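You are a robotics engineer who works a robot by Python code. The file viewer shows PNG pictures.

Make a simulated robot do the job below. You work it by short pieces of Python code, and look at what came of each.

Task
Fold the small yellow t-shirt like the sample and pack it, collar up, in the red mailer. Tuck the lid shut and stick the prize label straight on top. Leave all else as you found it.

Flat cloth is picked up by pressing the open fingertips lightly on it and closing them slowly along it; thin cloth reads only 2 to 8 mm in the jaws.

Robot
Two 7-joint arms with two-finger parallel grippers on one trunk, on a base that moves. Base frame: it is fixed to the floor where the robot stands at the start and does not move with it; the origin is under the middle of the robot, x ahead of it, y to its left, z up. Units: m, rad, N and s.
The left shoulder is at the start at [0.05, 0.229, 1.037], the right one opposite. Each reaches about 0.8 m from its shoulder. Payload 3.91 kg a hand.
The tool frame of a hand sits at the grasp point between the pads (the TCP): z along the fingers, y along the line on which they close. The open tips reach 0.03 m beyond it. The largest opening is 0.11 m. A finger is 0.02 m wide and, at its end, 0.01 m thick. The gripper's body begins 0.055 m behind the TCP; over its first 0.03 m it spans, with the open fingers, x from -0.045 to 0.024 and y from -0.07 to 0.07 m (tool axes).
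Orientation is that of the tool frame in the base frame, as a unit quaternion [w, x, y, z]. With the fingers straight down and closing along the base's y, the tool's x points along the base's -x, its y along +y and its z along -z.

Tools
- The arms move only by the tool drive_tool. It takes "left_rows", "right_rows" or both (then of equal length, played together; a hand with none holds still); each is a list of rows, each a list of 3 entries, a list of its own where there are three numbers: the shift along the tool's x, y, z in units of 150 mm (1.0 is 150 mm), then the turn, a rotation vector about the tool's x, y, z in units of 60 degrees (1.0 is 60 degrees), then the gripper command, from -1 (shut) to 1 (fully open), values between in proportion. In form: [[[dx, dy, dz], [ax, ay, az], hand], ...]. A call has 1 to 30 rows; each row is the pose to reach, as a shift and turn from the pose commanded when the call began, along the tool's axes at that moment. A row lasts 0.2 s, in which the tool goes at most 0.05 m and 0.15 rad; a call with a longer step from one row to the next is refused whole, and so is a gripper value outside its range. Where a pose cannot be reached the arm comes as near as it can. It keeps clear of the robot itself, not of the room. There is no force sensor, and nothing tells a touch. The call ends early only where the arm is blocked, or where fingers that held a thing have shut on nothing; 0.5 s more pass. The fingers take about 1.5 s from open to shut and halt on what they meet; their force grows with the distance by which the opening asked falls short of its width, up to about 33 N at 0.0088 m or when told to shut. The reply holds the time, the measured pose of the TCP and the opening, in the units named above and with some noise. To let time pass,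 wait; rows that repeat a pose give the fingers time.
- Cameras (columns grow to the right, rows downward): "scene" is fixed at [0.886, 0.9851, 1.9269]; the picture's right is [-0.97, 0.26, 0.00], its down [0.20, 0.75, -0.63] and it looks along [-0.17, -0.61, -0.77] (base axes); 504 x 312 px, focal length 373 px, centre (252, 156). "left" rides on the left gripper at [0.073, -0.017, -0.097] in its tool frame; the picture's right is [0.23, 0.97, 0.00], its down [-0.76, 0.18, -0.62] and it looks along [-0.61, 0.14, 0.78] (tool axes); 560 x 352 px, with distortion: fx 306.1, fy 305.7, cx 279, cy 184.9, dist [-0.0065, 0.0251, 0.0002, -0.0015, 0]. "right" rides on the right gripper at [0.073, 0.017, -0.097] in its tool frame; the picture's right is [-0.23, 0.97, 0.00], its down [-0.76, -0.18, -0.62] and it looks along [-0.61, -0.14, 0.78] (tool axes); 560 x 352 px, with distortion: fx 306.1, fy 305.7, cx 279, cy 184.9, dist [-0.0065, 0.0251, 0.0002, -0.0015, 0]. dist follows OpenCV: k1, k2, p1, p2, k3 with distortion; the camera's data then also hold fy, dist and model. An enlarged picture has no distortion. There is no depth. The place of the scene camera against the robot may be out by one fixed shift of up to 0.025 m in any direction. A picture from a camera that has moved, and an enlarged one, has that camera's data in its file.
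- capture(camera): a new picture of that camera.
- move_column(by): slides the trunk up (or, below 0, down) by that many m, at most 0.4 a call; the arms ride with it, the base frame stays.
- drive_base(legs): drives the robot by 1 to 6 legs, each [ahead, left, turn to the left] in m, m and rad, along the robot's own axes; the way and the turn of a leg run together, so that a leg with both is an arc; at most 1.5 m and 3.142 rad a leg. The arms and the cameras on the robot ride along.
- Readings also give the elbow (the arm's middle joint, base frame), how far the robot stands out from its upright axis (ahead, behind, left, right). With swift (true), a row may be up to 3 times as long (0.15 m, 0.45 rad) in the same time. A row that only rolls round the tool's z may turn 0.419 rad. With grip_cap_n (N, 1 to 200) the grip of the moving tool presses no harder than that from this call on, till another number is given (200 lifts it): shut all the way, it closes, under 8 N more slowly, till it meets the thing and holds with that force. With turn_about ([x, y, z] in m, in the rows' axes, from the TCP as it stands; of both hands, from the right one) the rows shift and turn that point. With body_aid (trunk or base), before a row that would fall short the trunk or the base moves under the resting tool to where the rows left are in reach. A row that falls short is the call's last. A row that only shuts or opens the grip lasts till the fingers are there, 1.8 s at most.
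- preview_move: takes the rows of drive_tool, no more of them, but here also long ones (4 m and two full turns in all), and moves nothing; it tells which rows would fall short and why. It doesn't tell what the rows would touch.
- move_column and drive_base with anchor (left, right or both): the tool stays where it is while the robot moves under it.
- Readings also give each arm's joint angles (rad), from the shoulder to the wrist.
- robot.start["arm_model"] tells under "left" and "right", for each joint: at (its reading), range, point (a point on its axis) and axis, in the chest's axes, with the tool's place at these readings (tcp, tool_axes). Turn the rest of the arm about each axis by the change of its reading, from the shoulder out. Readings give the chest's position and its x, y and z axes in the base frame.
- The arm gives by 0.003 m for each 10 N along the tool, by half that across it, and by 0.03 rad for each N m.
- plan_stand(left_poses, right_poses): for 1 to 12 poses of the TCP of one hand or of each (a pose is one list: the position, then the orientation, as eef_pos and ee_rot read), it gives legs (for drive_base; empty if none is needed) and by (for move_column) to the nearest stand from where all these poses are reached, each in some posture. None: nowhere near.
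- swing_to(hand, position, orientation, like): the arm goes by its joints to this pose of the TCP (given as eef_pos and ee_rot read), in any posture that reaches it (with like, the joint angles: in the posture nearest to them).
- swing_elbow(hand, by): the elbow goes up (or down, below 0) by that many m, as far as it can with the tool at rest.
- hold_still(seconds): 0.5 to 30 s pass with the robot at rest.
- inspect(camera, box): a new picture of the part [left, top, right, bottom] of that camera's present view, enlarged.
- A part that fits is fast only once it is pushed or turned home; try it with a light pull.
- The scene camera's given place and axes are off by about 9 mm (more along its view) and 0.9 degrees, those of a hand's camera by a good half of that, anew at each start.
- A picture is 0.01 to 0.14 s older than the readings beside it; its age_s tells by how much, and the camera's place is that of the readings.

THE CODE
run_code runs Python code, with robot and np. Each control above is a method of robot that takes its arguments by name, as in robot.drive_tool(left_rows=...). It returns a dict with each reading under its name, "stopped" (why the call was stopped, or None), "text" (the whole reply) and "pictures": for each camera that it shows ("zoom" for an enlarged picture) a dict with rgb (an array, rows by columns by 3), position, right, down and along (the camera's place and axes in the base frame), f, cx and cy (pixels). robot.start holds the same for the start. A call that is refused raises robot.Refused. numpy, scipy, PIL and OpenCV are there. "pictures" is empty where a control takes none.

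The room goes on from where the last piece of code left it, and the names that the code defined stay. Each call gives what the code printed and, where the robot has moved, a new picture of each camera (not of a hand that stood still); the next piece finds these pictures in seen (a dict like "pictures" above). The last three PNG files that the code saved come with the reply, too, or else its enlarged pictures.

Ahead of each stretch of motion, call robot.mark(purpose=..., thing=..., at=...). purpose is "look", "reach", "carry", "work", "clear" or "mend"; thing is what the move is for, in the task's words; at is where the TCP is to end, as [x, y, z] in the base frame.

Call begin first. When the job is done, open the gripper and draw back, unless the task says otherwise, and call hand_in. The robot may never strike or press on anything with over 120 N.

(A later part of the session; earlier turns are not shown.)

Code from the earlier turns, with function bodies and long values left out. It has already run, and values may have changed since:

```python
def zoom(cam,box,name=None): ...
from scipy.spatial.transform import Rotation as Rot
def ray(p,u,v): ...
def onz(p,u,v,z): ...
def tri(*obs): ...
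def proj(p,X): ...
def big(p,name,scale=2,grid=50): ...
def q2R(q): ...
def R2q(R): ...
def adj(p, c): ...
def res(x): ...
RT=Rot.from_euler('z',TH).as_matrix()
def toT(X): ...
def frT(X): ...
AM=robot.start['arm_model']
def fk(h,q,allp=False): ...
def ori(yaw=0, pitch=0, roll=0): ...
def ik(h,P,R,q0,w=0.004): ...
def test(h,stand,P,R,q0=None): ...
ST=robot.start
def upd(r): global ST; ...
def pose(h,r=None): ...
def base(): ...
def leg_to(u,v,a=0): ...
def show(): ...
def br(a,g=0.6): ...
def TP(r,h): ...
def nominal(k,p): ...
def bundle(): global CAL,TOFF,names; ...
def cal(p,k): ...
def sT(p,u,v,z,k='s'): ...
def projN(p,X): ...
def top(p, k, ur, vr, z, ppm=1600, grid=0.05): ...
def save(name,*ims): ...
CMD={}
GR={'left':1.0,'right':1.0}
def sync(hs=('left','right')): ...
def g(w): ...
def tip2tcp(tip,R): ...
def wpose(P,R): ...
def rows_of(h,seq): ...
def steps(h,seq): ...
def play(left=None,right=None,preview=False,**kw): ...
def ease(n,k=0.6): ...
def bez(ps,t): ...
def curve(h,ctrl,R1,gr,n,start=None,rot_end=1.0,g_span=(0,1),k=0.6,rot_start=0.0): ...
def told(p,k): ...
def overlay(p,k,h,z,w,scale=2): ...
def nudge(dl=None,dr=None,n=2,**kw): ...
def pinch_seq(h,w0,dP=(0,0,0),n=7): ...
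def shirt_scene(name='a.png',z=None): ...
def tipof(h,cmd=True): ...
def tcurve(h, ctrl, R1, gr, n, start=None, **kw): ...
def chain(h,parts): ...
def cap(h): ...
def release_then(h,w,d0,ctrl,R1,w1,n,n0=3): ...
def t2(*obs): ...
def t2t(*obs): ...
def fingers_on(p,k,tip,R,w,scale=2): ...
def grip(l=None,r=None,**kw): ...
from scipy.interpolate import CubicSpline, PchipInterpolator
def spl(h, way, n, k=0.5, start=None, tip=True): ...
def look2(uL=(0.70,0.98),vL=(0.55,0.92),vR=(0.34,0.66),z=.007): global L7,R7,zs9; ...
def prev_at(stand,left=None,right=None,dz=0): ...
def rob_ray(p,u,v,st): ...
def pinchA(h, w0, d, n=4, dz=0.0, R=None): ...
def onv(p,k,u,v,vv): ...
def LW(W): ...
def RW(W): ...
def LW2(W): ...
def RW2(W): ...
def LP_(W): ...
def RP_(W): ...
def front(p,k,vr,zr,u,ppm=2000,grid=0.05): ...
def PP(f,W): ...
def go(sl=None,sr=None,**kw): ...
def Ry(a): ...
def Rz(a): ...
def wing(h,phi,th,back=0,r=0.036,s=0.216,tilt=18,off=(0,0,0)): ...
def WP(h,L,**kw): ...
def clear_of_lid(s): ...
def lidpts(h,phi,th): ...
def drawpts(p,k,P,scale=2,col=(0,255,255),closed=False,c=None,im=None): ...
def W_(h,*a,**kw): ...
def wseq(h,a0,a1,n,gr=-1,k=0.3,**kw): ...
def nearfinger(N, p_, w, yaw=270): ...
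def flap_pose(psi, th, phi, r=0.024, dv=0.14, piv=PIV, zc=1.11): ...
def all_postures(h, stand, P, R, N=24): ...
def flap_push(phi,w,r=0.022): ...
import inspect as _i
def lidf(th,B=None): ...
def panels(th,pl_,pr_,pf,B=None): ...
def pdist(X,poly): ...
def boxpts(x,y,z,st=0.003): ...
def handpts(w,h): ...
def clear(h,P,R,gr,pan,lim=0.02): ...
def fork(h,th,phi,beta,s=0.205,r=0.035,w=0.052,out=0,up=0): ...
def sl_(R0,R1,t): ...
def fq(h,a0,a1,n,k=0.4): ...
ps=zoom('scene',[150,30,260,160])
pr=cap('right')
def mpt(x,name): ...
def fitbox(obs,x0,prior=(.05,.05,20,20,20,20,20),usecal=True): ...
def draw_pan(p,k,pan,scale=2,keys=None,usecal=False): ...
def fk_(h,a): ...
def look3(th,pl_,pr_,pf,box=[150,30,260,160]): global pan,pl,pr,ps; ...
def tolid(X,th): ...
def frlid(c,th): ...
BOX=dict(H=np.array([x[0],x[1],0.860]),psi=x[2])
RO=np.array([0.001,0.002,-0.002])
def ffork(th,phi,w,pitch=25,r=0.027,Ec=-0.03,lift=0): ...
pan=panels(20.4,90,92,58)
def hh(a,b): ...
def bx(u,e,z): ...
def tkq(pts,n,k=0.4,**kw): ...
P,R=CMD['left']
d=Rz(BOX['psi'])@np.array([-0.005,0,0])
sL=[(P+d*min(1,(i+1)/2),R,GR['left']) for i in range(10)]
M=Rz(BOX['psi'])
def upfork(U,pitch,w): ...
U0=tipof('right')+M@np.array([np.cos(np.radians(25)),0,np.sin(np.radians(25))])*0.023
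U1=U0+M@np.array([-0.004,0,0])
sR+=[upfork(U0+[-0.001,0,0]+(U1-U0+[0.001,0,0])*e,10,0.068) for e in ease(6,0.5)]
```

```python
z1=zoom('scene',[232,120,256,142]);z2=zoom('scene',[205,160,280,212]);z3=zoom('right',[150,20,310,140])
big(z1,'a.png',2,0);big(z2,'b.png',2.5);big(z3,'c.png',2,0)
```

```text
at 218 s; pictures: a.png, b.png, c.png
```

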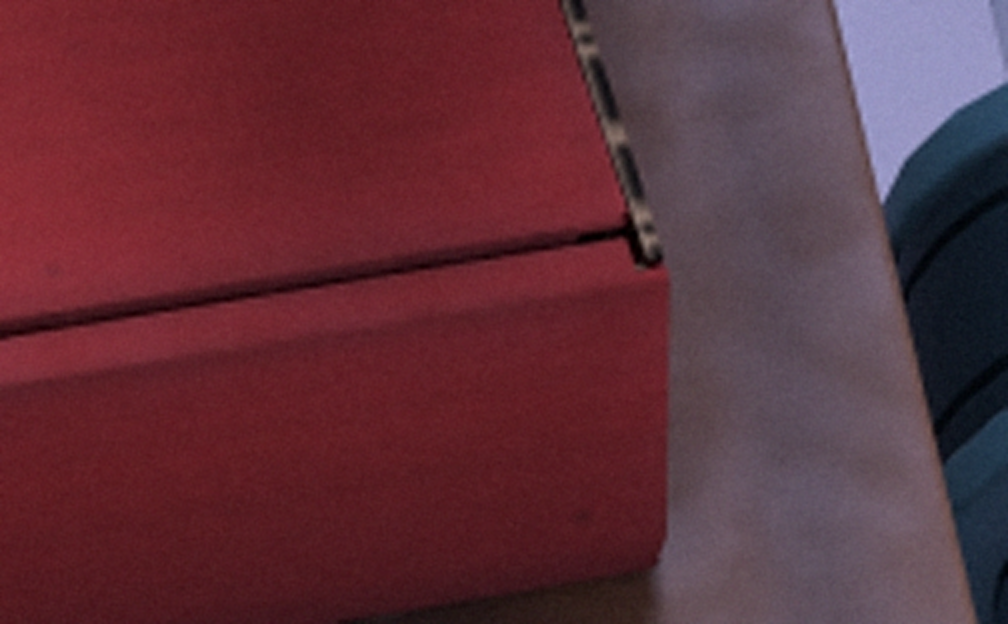

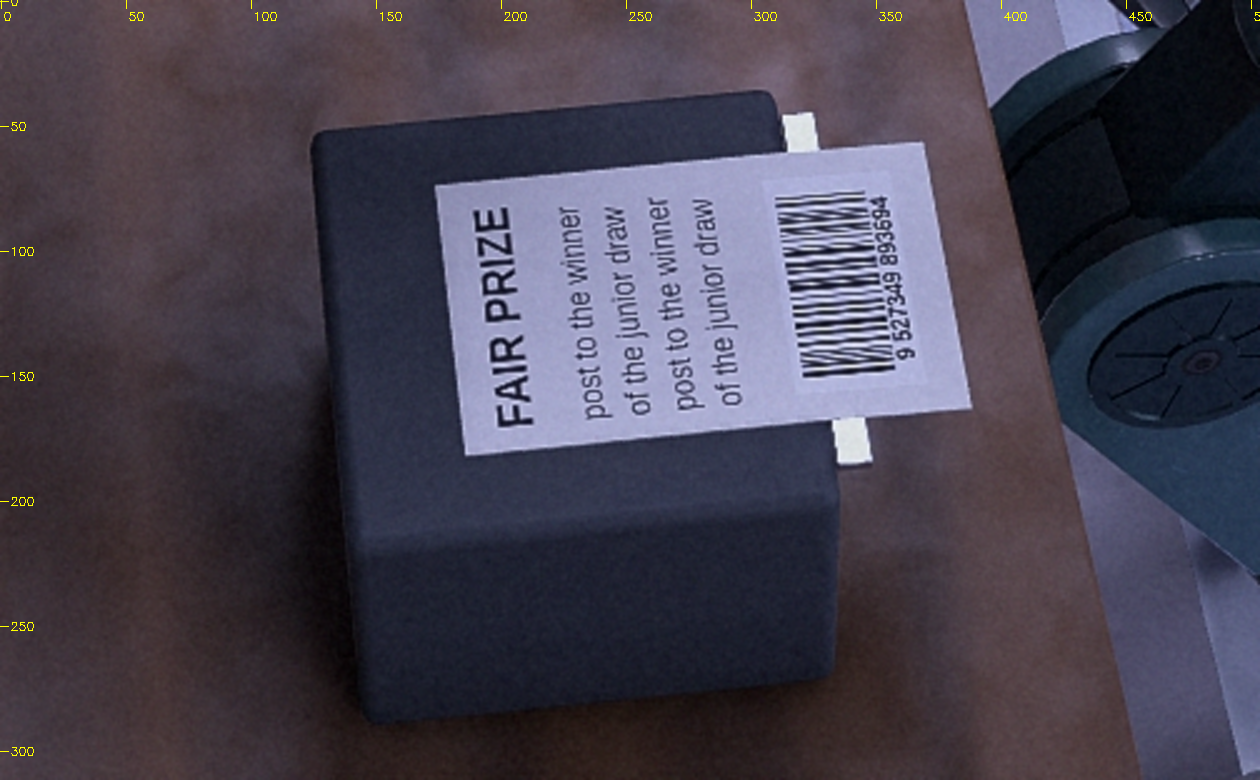

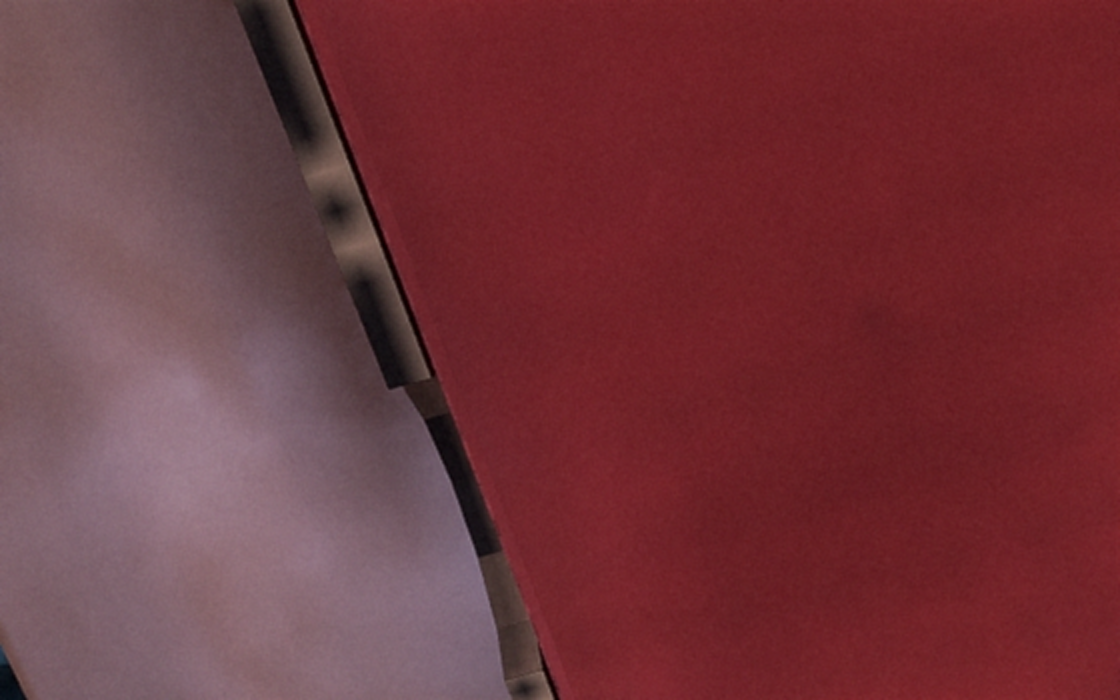

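```python
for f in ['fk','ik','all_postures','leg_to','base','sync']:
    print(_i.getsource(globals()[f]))
LC=[sT(z2,u/2.5-.5,v/2.5-.5,z) for u,v,z in((435,185,.881),(466,456,.881),(972,408,.877),(923,142,.877))]
print(np.round(LC,4))
print('bar',sT(z2,872/2.5,461/2.5,.88),sT(z2,813/2.5,112/2.5,.88))
show()
```

```text
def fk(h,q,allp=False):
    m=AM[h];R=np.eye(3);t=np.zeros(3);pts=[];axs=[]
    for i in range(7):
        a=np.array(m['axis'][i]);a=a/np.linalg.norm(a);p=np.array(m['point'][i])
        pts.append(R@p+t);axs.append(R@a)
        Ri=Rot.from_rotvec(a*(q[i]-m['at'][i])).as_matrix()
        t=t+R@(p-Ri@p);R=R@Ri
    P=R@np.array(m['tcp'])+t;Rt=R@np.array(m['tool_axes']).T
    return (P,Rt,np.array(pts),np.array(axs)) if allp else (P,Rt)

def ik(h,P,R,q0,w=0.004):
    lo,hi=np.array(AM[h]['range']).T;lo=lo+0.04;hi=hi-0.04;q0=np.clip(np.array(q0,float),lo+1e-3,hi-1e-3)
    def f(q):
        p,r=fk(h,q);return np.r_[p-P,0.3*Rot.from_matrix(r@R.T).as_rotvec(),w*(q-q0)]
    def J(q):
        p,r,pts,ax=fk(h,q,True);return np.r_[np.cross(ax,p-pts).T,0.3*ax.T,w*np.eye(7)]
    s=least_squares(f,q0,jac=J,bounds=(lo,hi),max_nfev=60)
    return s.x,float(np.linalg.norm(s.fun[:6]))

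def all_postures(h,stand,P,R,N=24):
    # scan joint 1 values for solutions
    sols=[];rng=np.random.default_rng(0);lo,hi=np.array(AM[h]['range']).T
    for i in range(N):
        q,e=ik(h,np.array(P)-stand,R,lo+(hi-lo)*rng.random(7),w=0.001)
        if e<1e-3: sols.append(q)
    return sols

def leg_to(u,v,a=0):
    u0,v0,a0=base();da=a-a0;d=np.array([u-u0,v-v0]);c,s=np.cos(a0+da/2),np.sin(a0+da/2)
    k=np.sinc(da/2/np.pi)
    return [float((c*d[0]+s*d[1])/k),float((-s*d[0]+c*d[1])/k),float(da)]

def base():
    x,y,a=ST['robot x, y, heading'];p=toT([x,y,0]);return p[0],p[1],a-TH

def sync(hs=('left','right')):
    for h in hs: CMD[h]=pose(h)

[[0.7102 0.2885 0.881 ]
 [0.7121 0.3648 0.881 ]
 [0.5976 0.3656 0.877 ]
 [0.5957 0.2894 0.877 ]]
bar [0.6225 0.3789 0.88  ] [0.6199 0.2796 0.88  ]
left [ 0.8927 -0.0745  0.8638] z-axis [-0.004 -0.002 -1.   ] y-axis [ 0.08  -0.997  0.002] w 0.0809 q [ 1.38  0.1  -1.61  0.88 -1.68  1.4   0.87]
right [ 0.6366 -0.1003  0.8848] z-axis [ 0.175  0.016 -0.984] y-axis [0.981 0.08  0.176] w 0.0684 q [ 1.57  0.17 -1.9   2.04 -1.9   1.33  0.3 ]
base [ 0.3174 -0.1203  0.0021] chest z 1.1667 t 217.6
at 218 s; pictures: none, as the robot has not moved
```

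```python
qL=np.array(ST['left_joint angles']);qR=np.array(ST['right_joint angles'])
def track(h,stand,poses,q0,n=8,verbose=False,stand0=None):
    q=q0.copy();P0,R0=fk(h,q);lo,hi=np.array(AM[h]['range']).T;res=[]
    for T,R in poses:
        P1=tip2tcp(T,R)-np.array(stand);worst=0
        for e in np.arange(1,n+1)/n:
            q,er=ik(h,P0+(P1-P0)*e,sl_(R0,R,e),q);worst=max(worst,er)
        P0,R0=P1,R;el=fk(h,q,True)[2][3]+np.array(stand)
        res.append((round(worst,4),np.round(q,2),np.round(el,2)))
    return res
for yaw in(270,90):
  for stand in((0.317,-0.12,1.166),(0.15,0.0,1.10),(0.10,0.05,1.05),(0.15,0.1,1.04)):
    poses=[(np.array([0.70,0.2,1.0]),ori((185+yaw)/2,30)),(np.array([0.57,0.328,0.88]),ori(yaw,85)),(np.array([0.615,0.328,0.877]),ori(yaw,85)),(np.array([0.6,0.15,0.93]),ori(yaw,70)),(np.array([0.71,-0.06,0.88]),Rz(5)@ori(yaw,62))]
    print(yaw,stand)
    for r in track('left',stand,poses,qL)[1:]: print('   ',*r)
```

```text
270 (0.317, -0.12, 1.166)
    0.0276 [ 1.71  2.53 -2.53  2.1  -2.55 -0.54  1.84] [0.13 0.3  1.12]
    0.0306 [ 1.88  2.53 -2.53  2.1  -2.7  -0.38  1.98] [0.14 0.3  1.07]
    0.0606 [ 1.02  1.37 -2.53  2.47 -1.23 -1.51  0.57] [0.42 0.41 1.11]
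    0.0605 [ 0.95  0.4  -1.81  2.25 -0.21 -1.96  0.2 ] [0.6  0.21 0.99]
270 (0.15, 0.0, 1.1)
    0.0009 [-0.58  0.31  0.28  2.36 -2.81  0.33  1.66] [0.06 0.33 0.84]
    0.0 [-0.4   0.31  0.23  2.25 -2.82  0.4   1.64] [0.1  0.33 0.82]
    0.0754 [-0.26 -0.36  0.1   2.47 -2.82  0.97  1.02] [0.15 0.12 0.81]
    0.1942 [ 0.02 -0.36 -0.15  1.74 -2.82  0.51  1.06] [0.23 0.12 0.81]
270 (0.1, 0.05, 1.05)
    0.0162 [-0.16 -0.27  0.34  2.41 -2.65  0.83  0.98] [0.12 0.2  0.75]
    0.0 [-0.02 -0.26  0.33  2.27 -2.71  0.82  0.98] [0.16 0.21 0.75]
    0.1178 [-0.01 -0.36  0.09  2.39 -2.82  1.11  1.06] [0.17 0.17 0.76]
    0.2213 [ 0.38 -0.36 -0.16  1.47 -2.82  0.61  1.21] [0.28 0.17 0.79]
270 (0.15, 0.1, 1.04)
    0.0467 [-0.38 -0.36  0.14  2.47 -2.71  0.63  0.91] [0.11 0.22 0.76]
    0.0254 [-0.23 -0.36  0.16  2.45 -2.82  0.77  1.  ] [0.15 0.22 0.75]
    0.1445 [-0.25 -0.36 -0.09  2.47 -2.82  0.94  1.03] [0.15 0.22 0.75]
    0.249 [ 0.28 -0.36 -0.28  1.58 -2.82  0.61  1.24] [0.3  0.21 0.77]
90 (0.317, -0.12, 1.166)
    0.0502 [ 1.71  2.53 -2.53  2.11 -2.55 -0.54 -1.31] [0.13 0.3  1.12]
    0.0306 [ 1.88  2.53 -2.53  2.1  -2.7  -0.38 -1.16] [0.14 0.3  1.07]
    0.0607 [ 1.02  1.37 -2.53  2.47 -1.23 -1.51 -2.57] [0.42 0.41 1.11]
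    0.0606 [ 0.95  0.4  -1.81  2.25 -0.21 -1.96 -2.94] [0.6  0.21 0.99]
90 (0.15, 0.0, 1.1)
    0.0288 [-0.39 -0.16  0.5   2.36 -2.21  0.67 -2.37] [0.1  0.19 0.81]
    0.0 [-0.23 -0.15  0.47  2.25 -2.32  0.7  -2.34] [0.15 0.19 0.8 ]
    0.0755 [-0.26 -0.36  0.1   2.47 -2.82  0.97 -2.12] [0.15 0.12 0.81]
    0.1943 [ 0.02 -0.36 -0.15  1.74 -2.82  0.51 -2.08] [0.23 0.12 0.81]
90 (0.1, 0.05, 1.05)
    0.1208 [ 2.14  0.55 -2.53  2.47 -2.82  1.68  0.8 ] [0.39 0.43 1.18]
    0.1208 [ 2.18  0.65 -2.53  2.32 -2.82  1.42  0.66] [0.37 0.46 1.18]
    0.1014 [ 2.24  0.29 -2.4   2.33 -2.65  1.38  0.82] [0.4  0.36 1.23]
    0.0 [ 1.88 -0.29 -2.19  1.27 -2.22  1.19  0.42] [0.43 0.17 1.13]
90 (0.15, 0.1, 1.04)
    0.0927 [ 1.98  0.26 -2.53  2.47 -2.82  1.97  1.03] [0.48 0.4  1.15]
    0.0914 [ 2.08  0.35 -2.53  2.47 -2.82  1.82  0.95] [0.47 0.42 1.17]
    0.0696 [ 2.22  0.13 -2.21  2.37 -2.46  1.57  0.86] [0.45 0.35 1.22]
    0.0001 [ 1.77 -0.36 -1.98  1.25 -2.32  1.41  0.35] [0.48 0.2  1.09]
at 218 s; pictures: none, as the robot has not moved
```

```python
for yaw in(270,90):
  for stand in((0.14,-0.12,1.166),(0.14,-0.06,1.166),(0.14,-0.06,1.08),(0.18,-0.12,1.166)):
    poses=[(np.array([0.57,0.328,0.88]),ori(yaw,84)),(np.array([0.615,0.328,0.877]),ori(yaw,84)),(np.array([0.6,0.3,0.92]),ori(yaw,80)),(np.array([0.66,0.12,0.95]),ori(yaw,70)),(np.array([0.71,-0.06,0.88]),Rz(5)@ori(yaw,62)),(np.array([0.62,-0.06,0.92]),Rz(5)@ori(yaw,60))]
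    q0,e=ik('left',tip2tcp(*poses[0])-np.array(stand),poses[0][1],[0.2,0.7,-0.8,2.0,0.0,-0.6,-0.8 if yaw==270 else 2.2])
    print(yaw,stand,round(e,4))
    for r in track('left',stand,poses,q0): print('   ',*r)
```

```text
270 (0.14, -0.12, 1.166) 0.0007
    0.0 [-0.87  1.21  0.12  1.94 -1.48 -0.6   1.02] [0.12 0.4  1.08]
    0.0 [-0.54  1.17 -0.08  1.84 -1.42 -0.49  0.94] [0.14 0.39 1.05]
    0.0 [-0.89  1.32  0.23  2.08 -0.99 -0.56  0.64] [0.14 0.41 1.1 ]
    0.0002 [ 0.29  0.92 -0.65  2.25 -0.12 -1.06 -0.45] [0.26 0.35 0.98]
    0.0 [ 0.53  0.23 -0.93  1.77 -0.36 -1.33 -0.5 ] [0.35 0.17 0.91]
    0.0 [ 0.44  0.26 -0.98  2.12 -0.41 -1.63 -0.57] [0.33 0.17 0.9 ]
270 (0.14, -0.06, 1.166) 0.0001
    0.0 [-0.61  0.52  0.26  2.07 -0.11 -0.06 -0.88] [0.05 0.33 0.94]
    0.0 [-0.44  0.57  0.17  1.96 -0.11 -0.11 -0.88] [0.1  0.34 0.92]
    0.0 [-0.5   0.65  0.19  2.2  -0.05 -0.37 -0.86] [0.09 0.36 0.94]
    0.0 [ 0.09  0.31 -0.37  2.24 -0.23 -1.1  -1.03] [0.23 0.26 0.87]
    0.0 [ 0.3  -0.19 -0.64  1.63 -0.69 -1.16 -0.81] [0.3  0.1  0.88]
    0.0 [ 0.13 -0.19 -0.76  1.98 -0.76 -1.4  -0.92] [0.24 0.1  0.87]
270 (0.14, -0.06, 1.08) 0.0004
    0.0 [ 0.23  1.72 -1.1   2.29 -1.01 -0.97  0.83] [0.19 0.48 1.11]
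    0.0 [ 0.29  1.59 -1.01  2.18 -0.9  -0.84  0.72] [0.2  0.48 1.07]
    0.0 [ 0.33  1.7  -0.94  2.38 -0.6  -0.84  0.52] [0.19 0.48 1.11]
    0.0001 [ 0.81  0.85 -0.96  2.35  0.06 -1.43 -0.4 ] [0.35 0.39 0.94]
    0.0 [ 0.91  0.16 -1.18  1.76 -0.12 -1.62 -0.35] [0.44 0.2  0.9 ]
    0.0 [ 0.9   0.13 -1.19  2.07 -0.12 -1.96 -0.38] [0.44 0.19 0.89]
270 (0.18, -0.12, 1.166) 0.0007
    0.0 [-1.1   1.13  0.28  2.   -1.6  -0.62  1.09] [0.13 0.39 1.09]
    0.0 [-0.81  1.18  0.09  1.92 -1.49 -0.57  1.01] [0.16 0.4  1.07]
    0.0 [-1.11  1.17  0.43  2.17 -1.11 -0.5   0.65] [0.14 0.4  1.1 ]
    0.0001 [-1.11  2.37  0.37  2.38 -0.19 -1.34  0.79] [0.44 0.32 1.25]
    0.1358 [-1.11  2.53  0.7   2.24  0.33 -1.05  0.63] [0.47 0.28 1.27]
    0.1314 [-1.11  2.53  0.8   2.46  0.42 -1.29  0.64] [0.47 0.28 1.27]
90 (0.14, -0.12, 1.166) 0.0001
    0.0 [-0.66  0.65  0.35  1.94  0.05  0.06  2.25] [0.06 0.3  0.96]
    0.0 [-0.48  0.7   0.24  1.84  0.06  0.01  2.25] [0.1  0.31 0.95]
    0.0 [-0.59  0.77  0.32  2.09  0.11 -0.22  2.29] [0.08 0.33 0.97]
    0.0 [ 0.04  0.53 -0.25  2.25 -0.06 -1.02  2.18] [0.22 0.26 0.9 ]
    0.0 [ 0.29 -0.02 -0.61  1.77 -0.54 -1.18  2.3 ] [0.29 0.09 0.87]
    0.0 [ 0.14 -0.01 -0.7   2.12 -0.61 -1.42  2.21] [0.25 0.09 0.86]
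90 (0.14, -0.06, 1.166) 0.0001
    0.0 [-0.61  0.52  0.27  2.07 -0.04 -0.06  2.19] [0.05 0.33 0.94]
    0.0 [-0.44  0.56  0.18  1.96 -0.04 -0.11  2.19] [0.1  0.34 0.92]
    0.0 [-0.5   0.62  0.2   2.2   0.01 -0.37  2.21] [0.09 0.35 0.94]
    0.0 [ 0.07  0.27 -0.34  2.24 -0.23 -1.09  2.06] [0.23 0.25 0.87]
    0.0 [ 0.28 -0.22 -0.61  1.63 -0.71 -1.14  2.3 ] [0.29 0.09 0.88]
    0.0 [ 0.1  -0.22 -0.74  1.97 -0.79 -1.37  2.19] [0.24 0.09 0.87]
90 (0.14, -0.06, 1.08) 0.0002
    0.0 [-0.68  0.66  0.41  2.29  0.11 -0.28  2.23] [0.05 0.37 0.88]
    0.0 [-0.47  0.71  0.28  2.18  0.1  -0.34  2.23] [0.1  0.38 0.87]
    0.0 [-0.49  0.8   0.33  2.38  0.18 -0.6   2.27] [0.11 0.4  0.88]
    0.0 [ 0.38  0.42 -0.44  2.35 -0.07 -1.43  2.18] [0.31 0.29 0.82]
    0.0 [ 0.57 -0.07 -0.79  1.76 -0.47 -1.49  2.38] [0.37 0.13 0.83]
    0.0 [ 0.5  -0.11 -0.88  2.06 -0.54 -1.8   2.29] [0.35 0.12 0.82]
90 (0.18, -0.12, 1.166) 0.0002
    0.0 [-0.8   0.6   0.43  2.    0.05  0.13  2.25] [0.06 0.29 0.98]
    0.0 [-0.63  0.66  0.34  1.92  0.05  0.06  2.25] [0.1  0.3  0.96]
    0.0 [-0.76  0.71  0.43  2.17  0.09 -0.16  2.29] [0.08 0.32 0.99]
    0.0 [-0.1   0.52 -0.2   2.38 -0.09 -1.02  2.17] [0.22 0.26 0.89]
    0.0 [ 0.16 -0.03 -0.61  1.9  -0.61 -1.2   2.26] [0.3  0.09 0.86]
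    0.0 [ 0.   -0.03 -0.74  2.23 -0.71 -1.42  2.17] [0.25 0.09 0.86]
at 218 s; pictures: none, as the robot has not moved
```

```python
tl=tipof('left');Rl=CMD['left'][1];tr=tipof('right');Rr=CMD['right'][1]
sL=spl('left',[(tl+[0.004,0,0.04],Rl,g(0.07)),(tl+[-0.005,0.035,0.115],ori(195,8),g(0.05)),(np.array([0.87,0.06,1.0]),ori(210,22),g(0.032))],12,k=0.4)
sR=spl('right',[(tr+[-0.002,0,0.03],sl_(Rr,ori(-150,8),0.1),g(0.064)),(np.array([0.70,-0.15,0.95]),sl_(Rr,ori(-150,8),0.55),g(0.045)),(np.array([0.78,-0.22,0.98]),ori(-150,8),g(0.03))],12,k=0.4)
pan=panels(0,90,90,90)
print([clear('left',*a,pan,0.012) for a in sL[:5]],[clear('right',*a,pan,0.012) for a in sR[:5]],min(hh(a,b) for a,b in zip(sL,sR)))
robot.mark(purpose='clear',thing='red mailer',at=frT(sL[-1][0]).tolist())
ok=go(sL,sR)
ps=zoom('scene',[170,85,265,155]);big(ps,'a.png',2.5,0)
```

```text
['f+/lid:3 f+/rw:3 f-/lid:3 f-/rw:3', 'f+/lid:5 f+/rw:5 f-/lid:5 f-/rw:5', 'f+/lid:6 f+/rw:5 f-/lid:6 f-/rw:5', 'f+/lid:10 f+/rw:10 f-/lid:10 f-/rw:10', ''] ['f+/lid:1', 'f+/lid:6', '', '', ''] 0.038575471550777014
step too long right [0.039 0.156]
at 218 s; pictures: a.png
```

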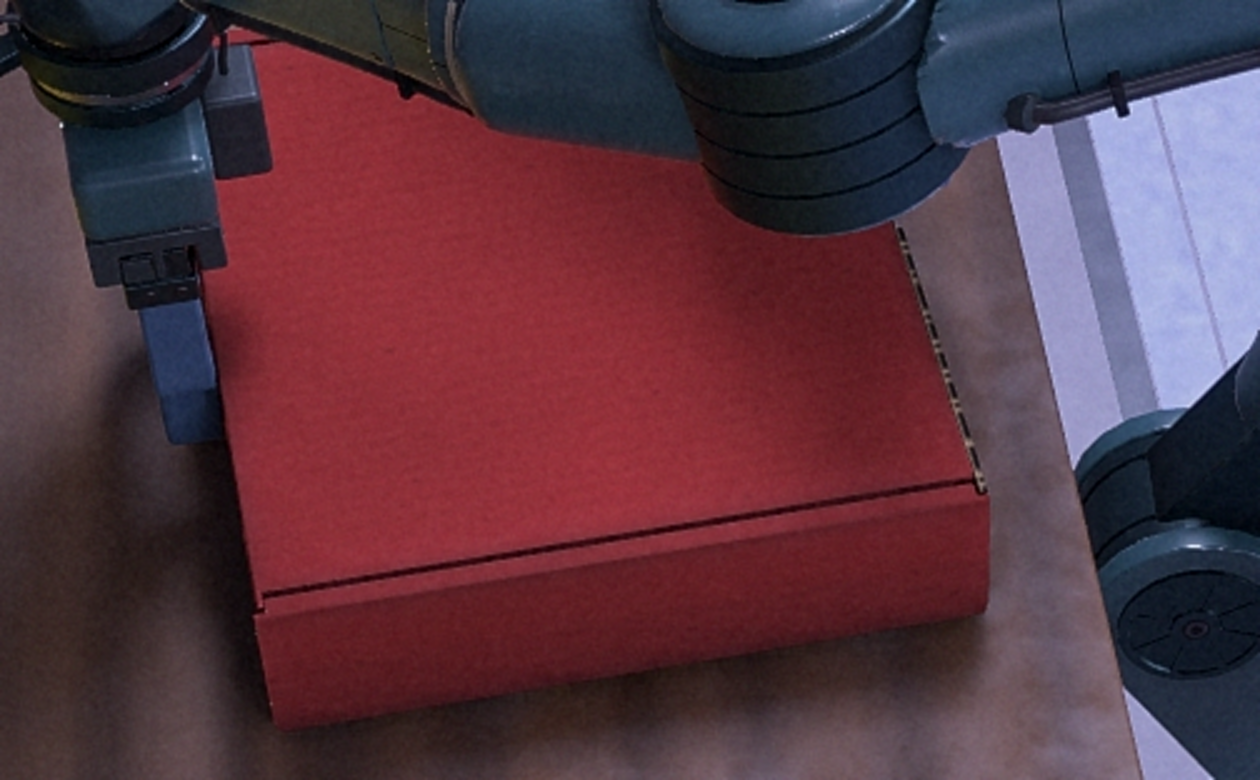

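```python
sL=spl('left',[(tl+[0.004,0,0.04],Rl,g(0.07)),(tl+[-0.005,0.045,0.115],ori(195,8),g(0.05)),(np.array([0.87,0.07,1.0]),ori(210,22),g(0.032))],13,k=0.4)
sR=spl('right',[(tr+[-0.002,-0.004,0.03],sl_(Rr,ori(-150,8),0.1),g(0.064)),(np.array([0.68,-0.19,0.94]),sl_(Rr,ori(-150,8),0.5),g(0.045)),(np.array([0.77,-0.25,0.97]),ori(-150,8),g(0.03))],13,k=0.4)
print([clear('right',*a,pan,0.012) for a in sR[:5]],min(hh(a,b) for a,b in zip(sL,sR)))
robot.mark(purpose='clear',thing='red mailer',at=frT(sL[-1][0]).tolist())
ok=go(sL,sR)
ps=zoom('scene',[170,85,265,155]);big(ps,'a.png',2.5,0)
```

```text
['f+/lid:1', 'f+/lid:6', '', '', ''] 0.08434091497668378
left 13 max step [0.028 0.088]
right 13 max step [0.038 0.142]
every row is in reach
left at [0.8582 0.0691 1.0287] lag [-0.5 -0.9  0.9] rot err [ 0.001  0.    -0.005] w 0.0319
right at [ 0.7653 -0.2502  1.0007] lag [-0.6 -0.2  1. ] rot err [ 0.002  0.001 -0.004] w 0.029
t 221.2 chest z 1.1714
at 221 s; pictures: scene, right, left, a.png
```

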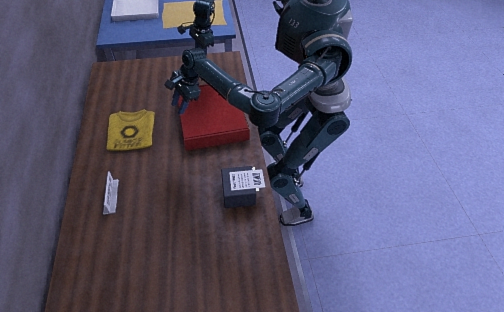

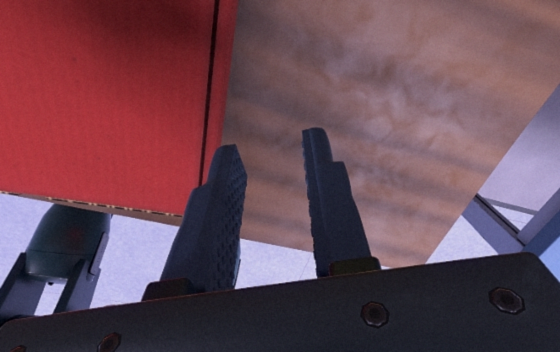

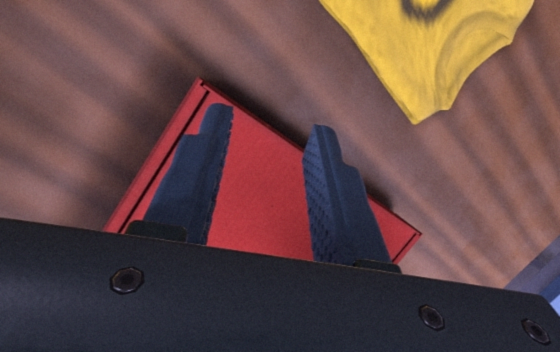

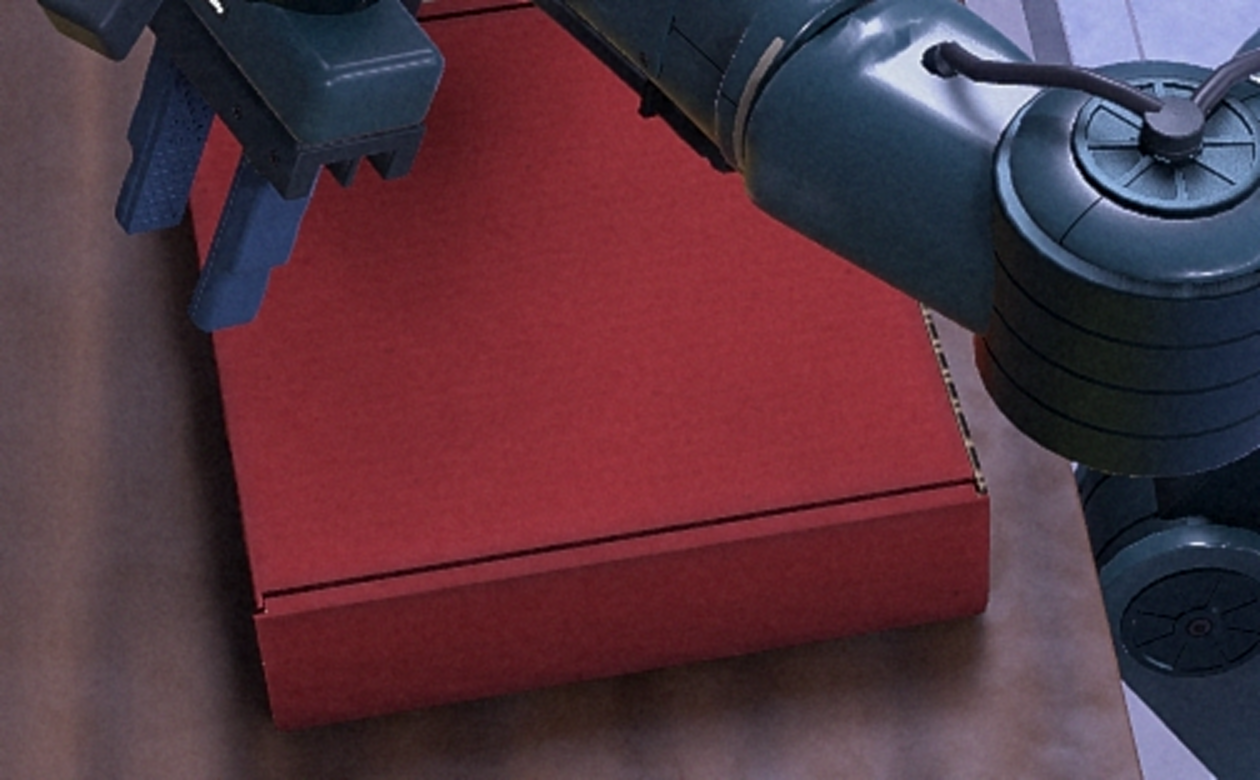

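```python
PRE=np.array([0.555,0.328,0.895]);RP=Rz(-0.8)@ori(270,82)
robot.mark(purpose='reach',thing='prize label',at=frT(tip2tcp(PRE,RP)).tolist())
r=robot.drive_base(legs=[leg_to(0.14,-0.12,0)]);upd(r);print(r.get('stopped'));sync();show()
u0,v0,_=base();stand=np.array([u0,v0,ST['chest position'][2]])
qL=np.array(ST['left_joint angles'])
qT,e=ik('left',tip2tcp(PRE,RP)-stand,RP,[-0.3,1.15,-0.4,1.95,-1.4,-0.6,0.95]);print(qT.round(2),e)
for t in np.linspace(0,1,11):
    P,R,pts,_=fk('left',qL+(qT-qL)*t,True);print(round(t,1),(P+R[:,2]*.03+stand).round(3),R[:,2].round(2),'elbow',(pts[3]+stand).round(2))
```

```text
None
left [0.6835 0.0689 1.0288] z-axis [ 0.373 -0.002 -0.928] y-axis [ 0.459 -0.869  0.186] w 0.0319 q [ 1.61  0.75 -1.52  1.74 -1.84  1.43  1.51]
right [ 0.5898 -0.2496  1.0007] z-axis [ 0.138  0.001 -0.99 ] y-axis [ 0.494 -0.867  0.068] w 0.029 q [ 1.73  0.67 -1.71  1.92 -1.59  1.45  0.73]
base [ 0.1422 -0.1204  0.0031] chest z 1.1714 t 222.9
[-0.4   1.68 -0.7   2.01 -1.27 -1.03  1.16] 0.00010384944235545339
0.0 [0.695 0.067 1.001] [ 0.37 -0.01 -0.93] elbow [0.43 0.31 1.18]
0.1 [0.684 0.047 0.947] [ 0.34 -0.26 -0.91] elbow [0.41 0.33 1.14]
0.2 [0.671 0.039 0.91 ] [ 0.34 -0.45 -0.82] elbow [0.38 0.35 1.11]
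0.3 [0.661 0.047 0.886] [ 0.41 -0.58 -0.71] elbow [0.34 0.37 1.08]
0.4 [0.652 0.07  0.869] [ 0.51 -0.62 -0.59] elbow [0.31 0.38 1.07]
0.5 [0.643 0.107 0.858] [ 0.63 -0.59 -0.49] elbow [0.27 0.39 1.07]
0.6 [0.63  0.153 0.852] [ 0.75 -0.51 -0.42] elbow [0.24 0.4  1.09]
0.7 [0.614 0.204 0.853] [ 0.85 -0.39 -0.35] elbow [0.22 0.41 1.11]
0.8 [0.595 0.252 0.861] [ 0.92 -0.25 -0.28] elbow [0.21 0.42 1.13]
0.9 [0.574 0.295 0.876] [ 0.97 -0.12 -0.22] elbow [0.2  0.42 1.16]
1.0 [0.555 0.328 0.895] [ 0.99 -0.01 -0.14] elbow [0.21 0.42 1.19]
at 223 s; pictures: scene, right, left
```

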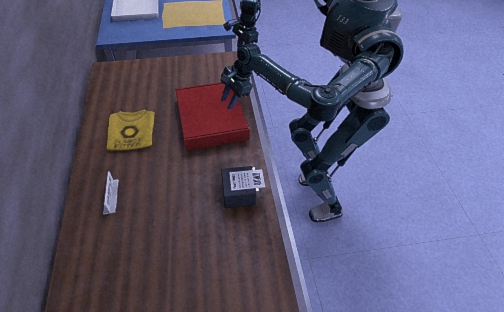

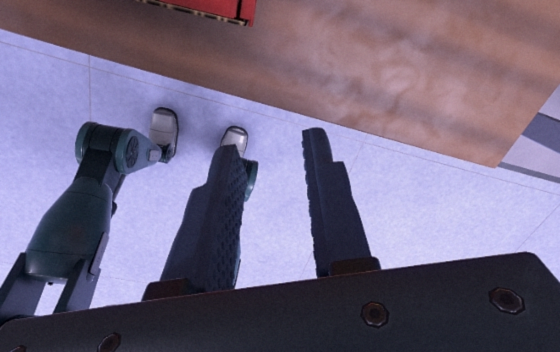

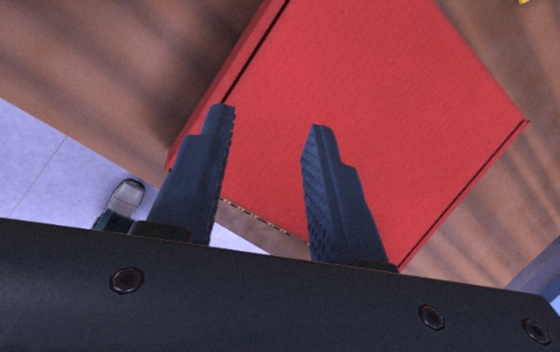

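```python
def ikn(h,P,R,q0):
    q=np.array(q0,float);q,e=ik(h,P,R,q,w=0.05);q,e=ik(h,P,R,q,w=0.01);return ik(h,P,R,q,w=0.004)
for PRE,pp in((np.array([0.56,0.328,0.99]),82),(np.array([0.56,0.328,0.97]),86),(np.array([0.57,0.328,1.0]),78)):
  RP=Rz(-0.8)@ori(270,pp)
  for q0 in([0.0,1.0,-0.3,2.1,-0.6,-0.6,0.0],[0.7,1.4,-1.0,2.1,-0.8,-0.9,0.6]):
    qT,e=ikn('left',tip2tcp(PRE,RP)-stand,RP,q0);print(PRE,pp,qT.round(2),round(e,4))
    pts=[]
    for t in np.linspace(0,1,21):
        P,R,jp,_=fk('left',qL+(qT-qL)*t,True);pts.append(P+R[:,2]*.03+stand)
    pts=np.array(pts);print('   lowest',pts[pts[:,2].argmin()].round(3),'elbow',(jp[3]+stand).round(2))
```

```text
[0.56  0.328 0.99 ] 82 [-1.05  0.93  0.71  2.22 -0.45 -0.16 -0.03] 0.0
   lowest [ 0.64  -0.031  0.963] elbow [0.05 0.36 1.07]
[0.56  0.328 0.99 ] 82 [ 0.52  1.9  -1.36  2.22 -1.18 -0.79  1.12] 0.0
   lowest [0.643 0.093 0.917] elbow [0.16 0.41 1.24]
[0.56  0.328 0.97 ] 86 [-0.11  1.87 -0.93  2.15 -1.22 -1.08  1.2 ] 0.0
   lowest [0.64  0.118 0.891] elbow [0.21 0.41 1.25]
[0.56  0.328 0.97 ] 86 [ 0.44  1.8  -1.37  2.15 -1.27 -0.93  1.14] 0.0
   lowest [0.647 0.098 0.905] elbow [0.17 0.41 1.22]
[0.57  0.328 1.   ] 78 [-1.11  1.01  0.81  2.24 -0.02 -0.22 -0.36] 0.0001
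   lowest [ 0.632 -0.035  0.968] elbow [0.06 0.38 1.09]
[0.57  0.328 1.   ] 78 [ 0.59  1.93 -1.33  2.24 -1.05 -0.64  1.04] 0.0
   lowest [0.645 0.085 0.93 ] elbow [0.15 0.41 1.25]
at 223 s; pictures: none, as the robot has not moved
```

```python
PRE=np.array([0.555,0.328,0.99]);RP=Rz(-0.8)@ori(270,82)
qT,e=ikn('left',tip2tcp(PRE,RP)-stand,RP,[0.7,1.4,-1.0,2.1,-0.8,-0.9,0.6]);print(qT.round(2),e)
Rb=RT@RP;qq=Rot.from_matrix(Rb).as_quat();print(np.allclose(frT(np.array([1.,0,0])),RT@np.array([1.,0,0])))
r=robot.swing_to(hand='left',position=frT(tip2tcp(PRE,RP)).tolist(),orientation=[qq[3],qq[0],qq[1],qq[2]],like=qT.tolist());upd(r);print(r.get('stopped'));sync(('left',));show()
ps=zoom('scene',[160,80,330,215]);pl=cap('left');big(ps,'a.png',2,0);big(pl,'b.png')
```

```text
[ 0.51  1.91 -1.38  2.23 -1.2  -0.8   1.13] 5.83624616745574e-07
True
None
left [0.5246 0.3284 0.9935] z-axis [ 0.99  -0.017 -0.139] y-axis [ 0.139 -0.004  0.99 ] w 0.0319 q [ 0.5   1.9  -1.37  2.22 -1.2  -0.8   1.13]
right [ 0.5896 -0.2495  1.0003] z-axis [ 0.138  0.001 -0.99 ] y-axis [ 0.494 -0.867  0.068] w 0.029 q [ 1.73  0.67 -1.71  1.92 -1.6   1.44  0.73]
base [ 0.1403 -0.1148  0.0071] chest z 1.1719 t 226.4
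at 226 s; pictures: scene, left, a.png, b.png
```

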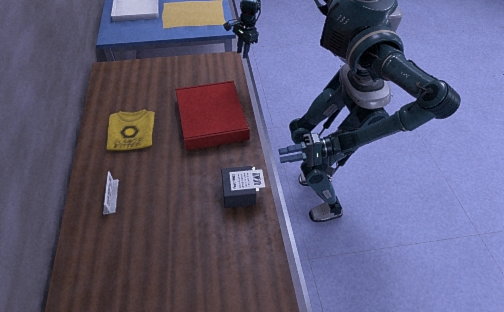

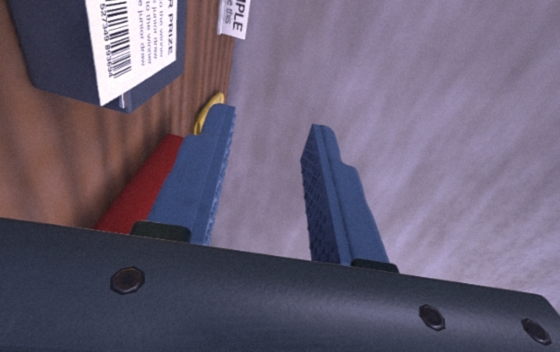

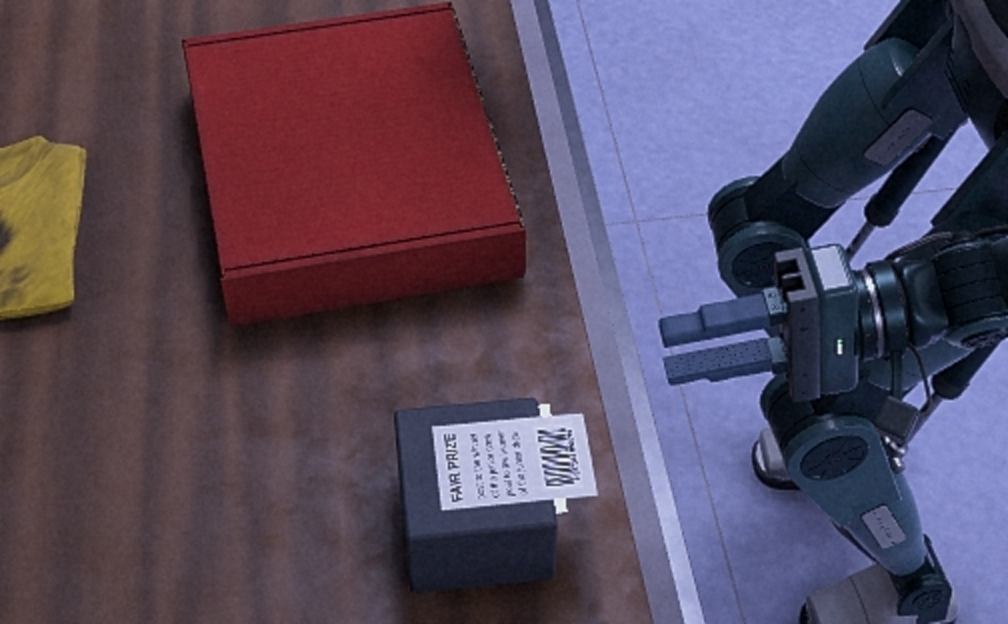

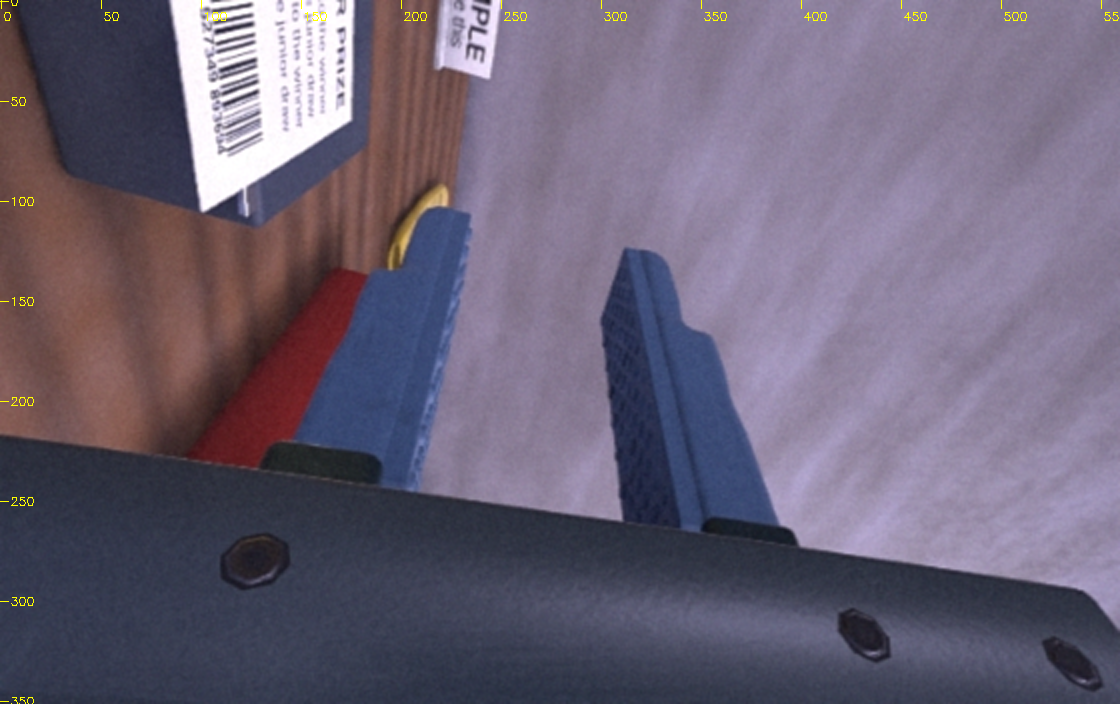

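```python
X,e=t2((z2,'s',923/2.5-.5,142/2.5-.5),(pl,'l',202/2-.5,211/2-.5));print(X,e)
X,e=t2((z2,'s',435/2.5-.5,185/2.5-.5),(pl,'l',351/2-.5,120/2-.5));print(X,e)
RG=Rz(-0.8)@ori(270,88)
P0=np.array([0.578,0.3265,0.880])
sL=tcurve('left',[np.array([0.555,0.327,0.89]),P0],RG,g(0.028),8)
full=sL+[(tip2tcp(T,R),R,-1) for T,R in((np.array([0.614,0.326,0.88]),RG),(np.array([0.59,0.326,0.90]),RG),(np.array([0.59,0.28,0.95]),ori(270,82)),(np.array([0.62,0.2,0.96]),ori(270,78)),(np.array([0.66,0.1,0.96]),ori(270,72)),(np.array([0.70,0.0,0.95]),Rz(3)@ori(270,68)),(np.array([0.71,-0.06,0.93]),Rz(5)@ori(270,66)),(np.array([0.71,-0.06,0.88]),Rz(5)@ori(270,62)),(np.array([0.64,-0.065,0.92]),Rz(5)@ori(270,62)))]
p=play(full,None,preview=True)
if 'every row' in p['text']:
    go(sL,None);pl=cap('left');big(pl,'b.png');zl=zoom('left',[180,0,380,180]);big(zl,'a.png');show()
```

```text
[0.5966 0.2935 0.882 ] [0.0002, 0.0002]
[0.7103 0.2889 0.8817] [0.0001, 0.0001]
left 17 max step [0.11  0.106]
every row is in reach
left 8 max step [0.02  0.017]
every row is in reach
left at [0.5481 0.3269 0.8817] lag [0.1 0.  0.7] rot err [-0.004 -0.001  0.   ] w 0.029
t 228.5 chest z 1.1719
left [0.5481 0.3269 0.8817] z-axis [ 0.999 -0.014 -0.034] y-axis [0.034 0.004 0.999] w 0.029 q [ 0.43  1.5  -1.46  1.86 -1.37 -1.03  1.16]
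right [ 0.5895 -0.2495  1.0005] z-axis [ 0.138  0.001 -0.99 ] y-axis [ 0.494 -0.867  0.068] w 0.029 q [ 1.73  0.67 -1.71  1.92 -1.6   1.44  0.73]
base [ 0.1403 -0.1148  0.0071] chest z 1.1719 t 228.5
at 229 s; pictures: scene, left, b.png, a.png
```

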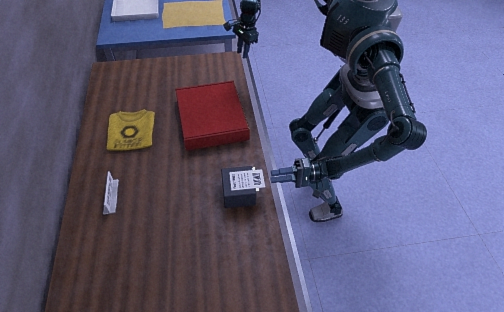

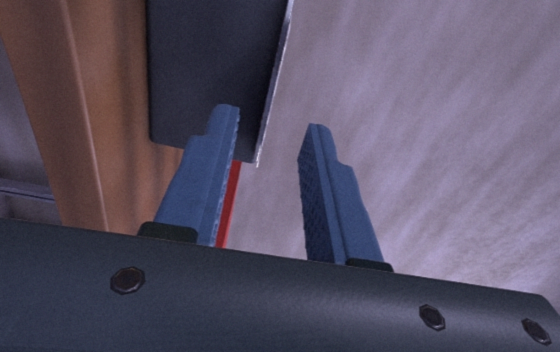

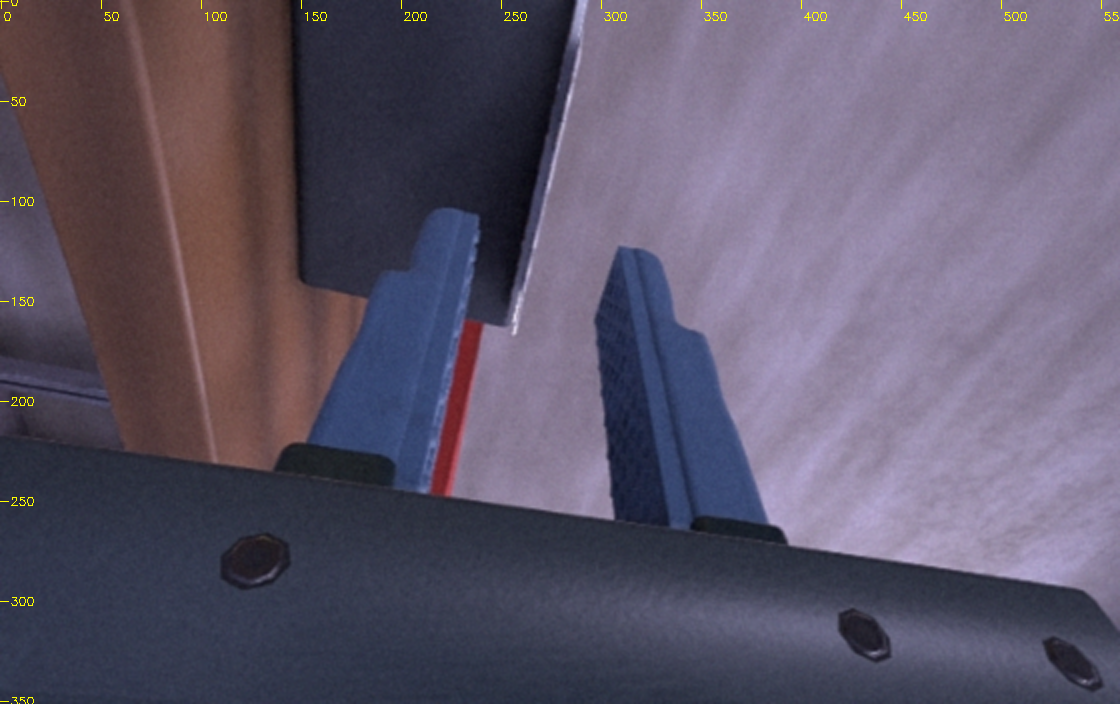

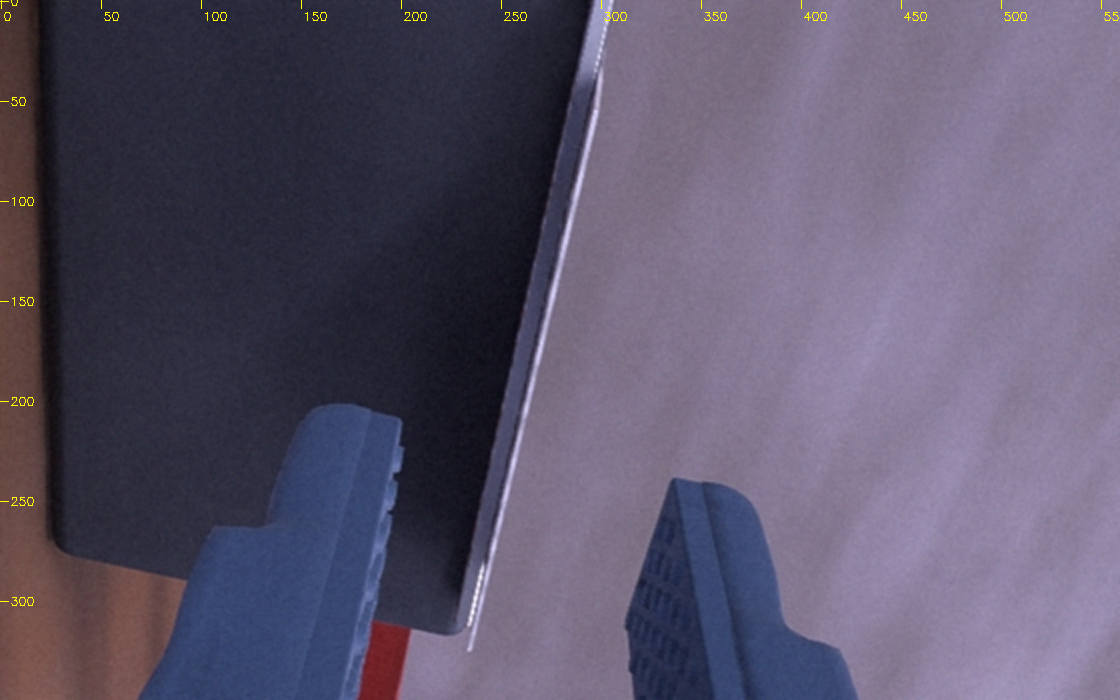

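```python
c=told(zl,'l')
for (u,v),uu in(((599,70),0.5976),((470,650),0.5960)):
    o,d=ray(c,u/2-.5,v/2-.5);o=toT(o);d=toT(d);print(o,o+d*(uu-o[0])/d[0])
# finger tips as seen
for (u,v),sg in(((403,418),-1),((673,479),1)):
    P,R=pose('left');X=P+R@np.array([0.01,0,0.03]);o,d=ray(c,u/2-.5,v/2-.5);o=toT(o);d=toT(d);print('tip',o+d*(X[0]-o[0])/d[0],X)
zs=zoom('scene',[235,158,295,198]);big(zs,'a.png',2.5)
```

```text
[0.4586 0.3932 0.8723] [0.5976 0.3685 0.8788]
[0.4586 0.3932 0.8723] [0.596  0.2931 0.8799]
tip [0.5783 0.3344 0.866 ] [0.5783 0.3365 0.8806]
tip [0.5783 0.3348 0.8963] [0.5783 0.3365 0.8806]
at 229 s; pictures: a.png
```

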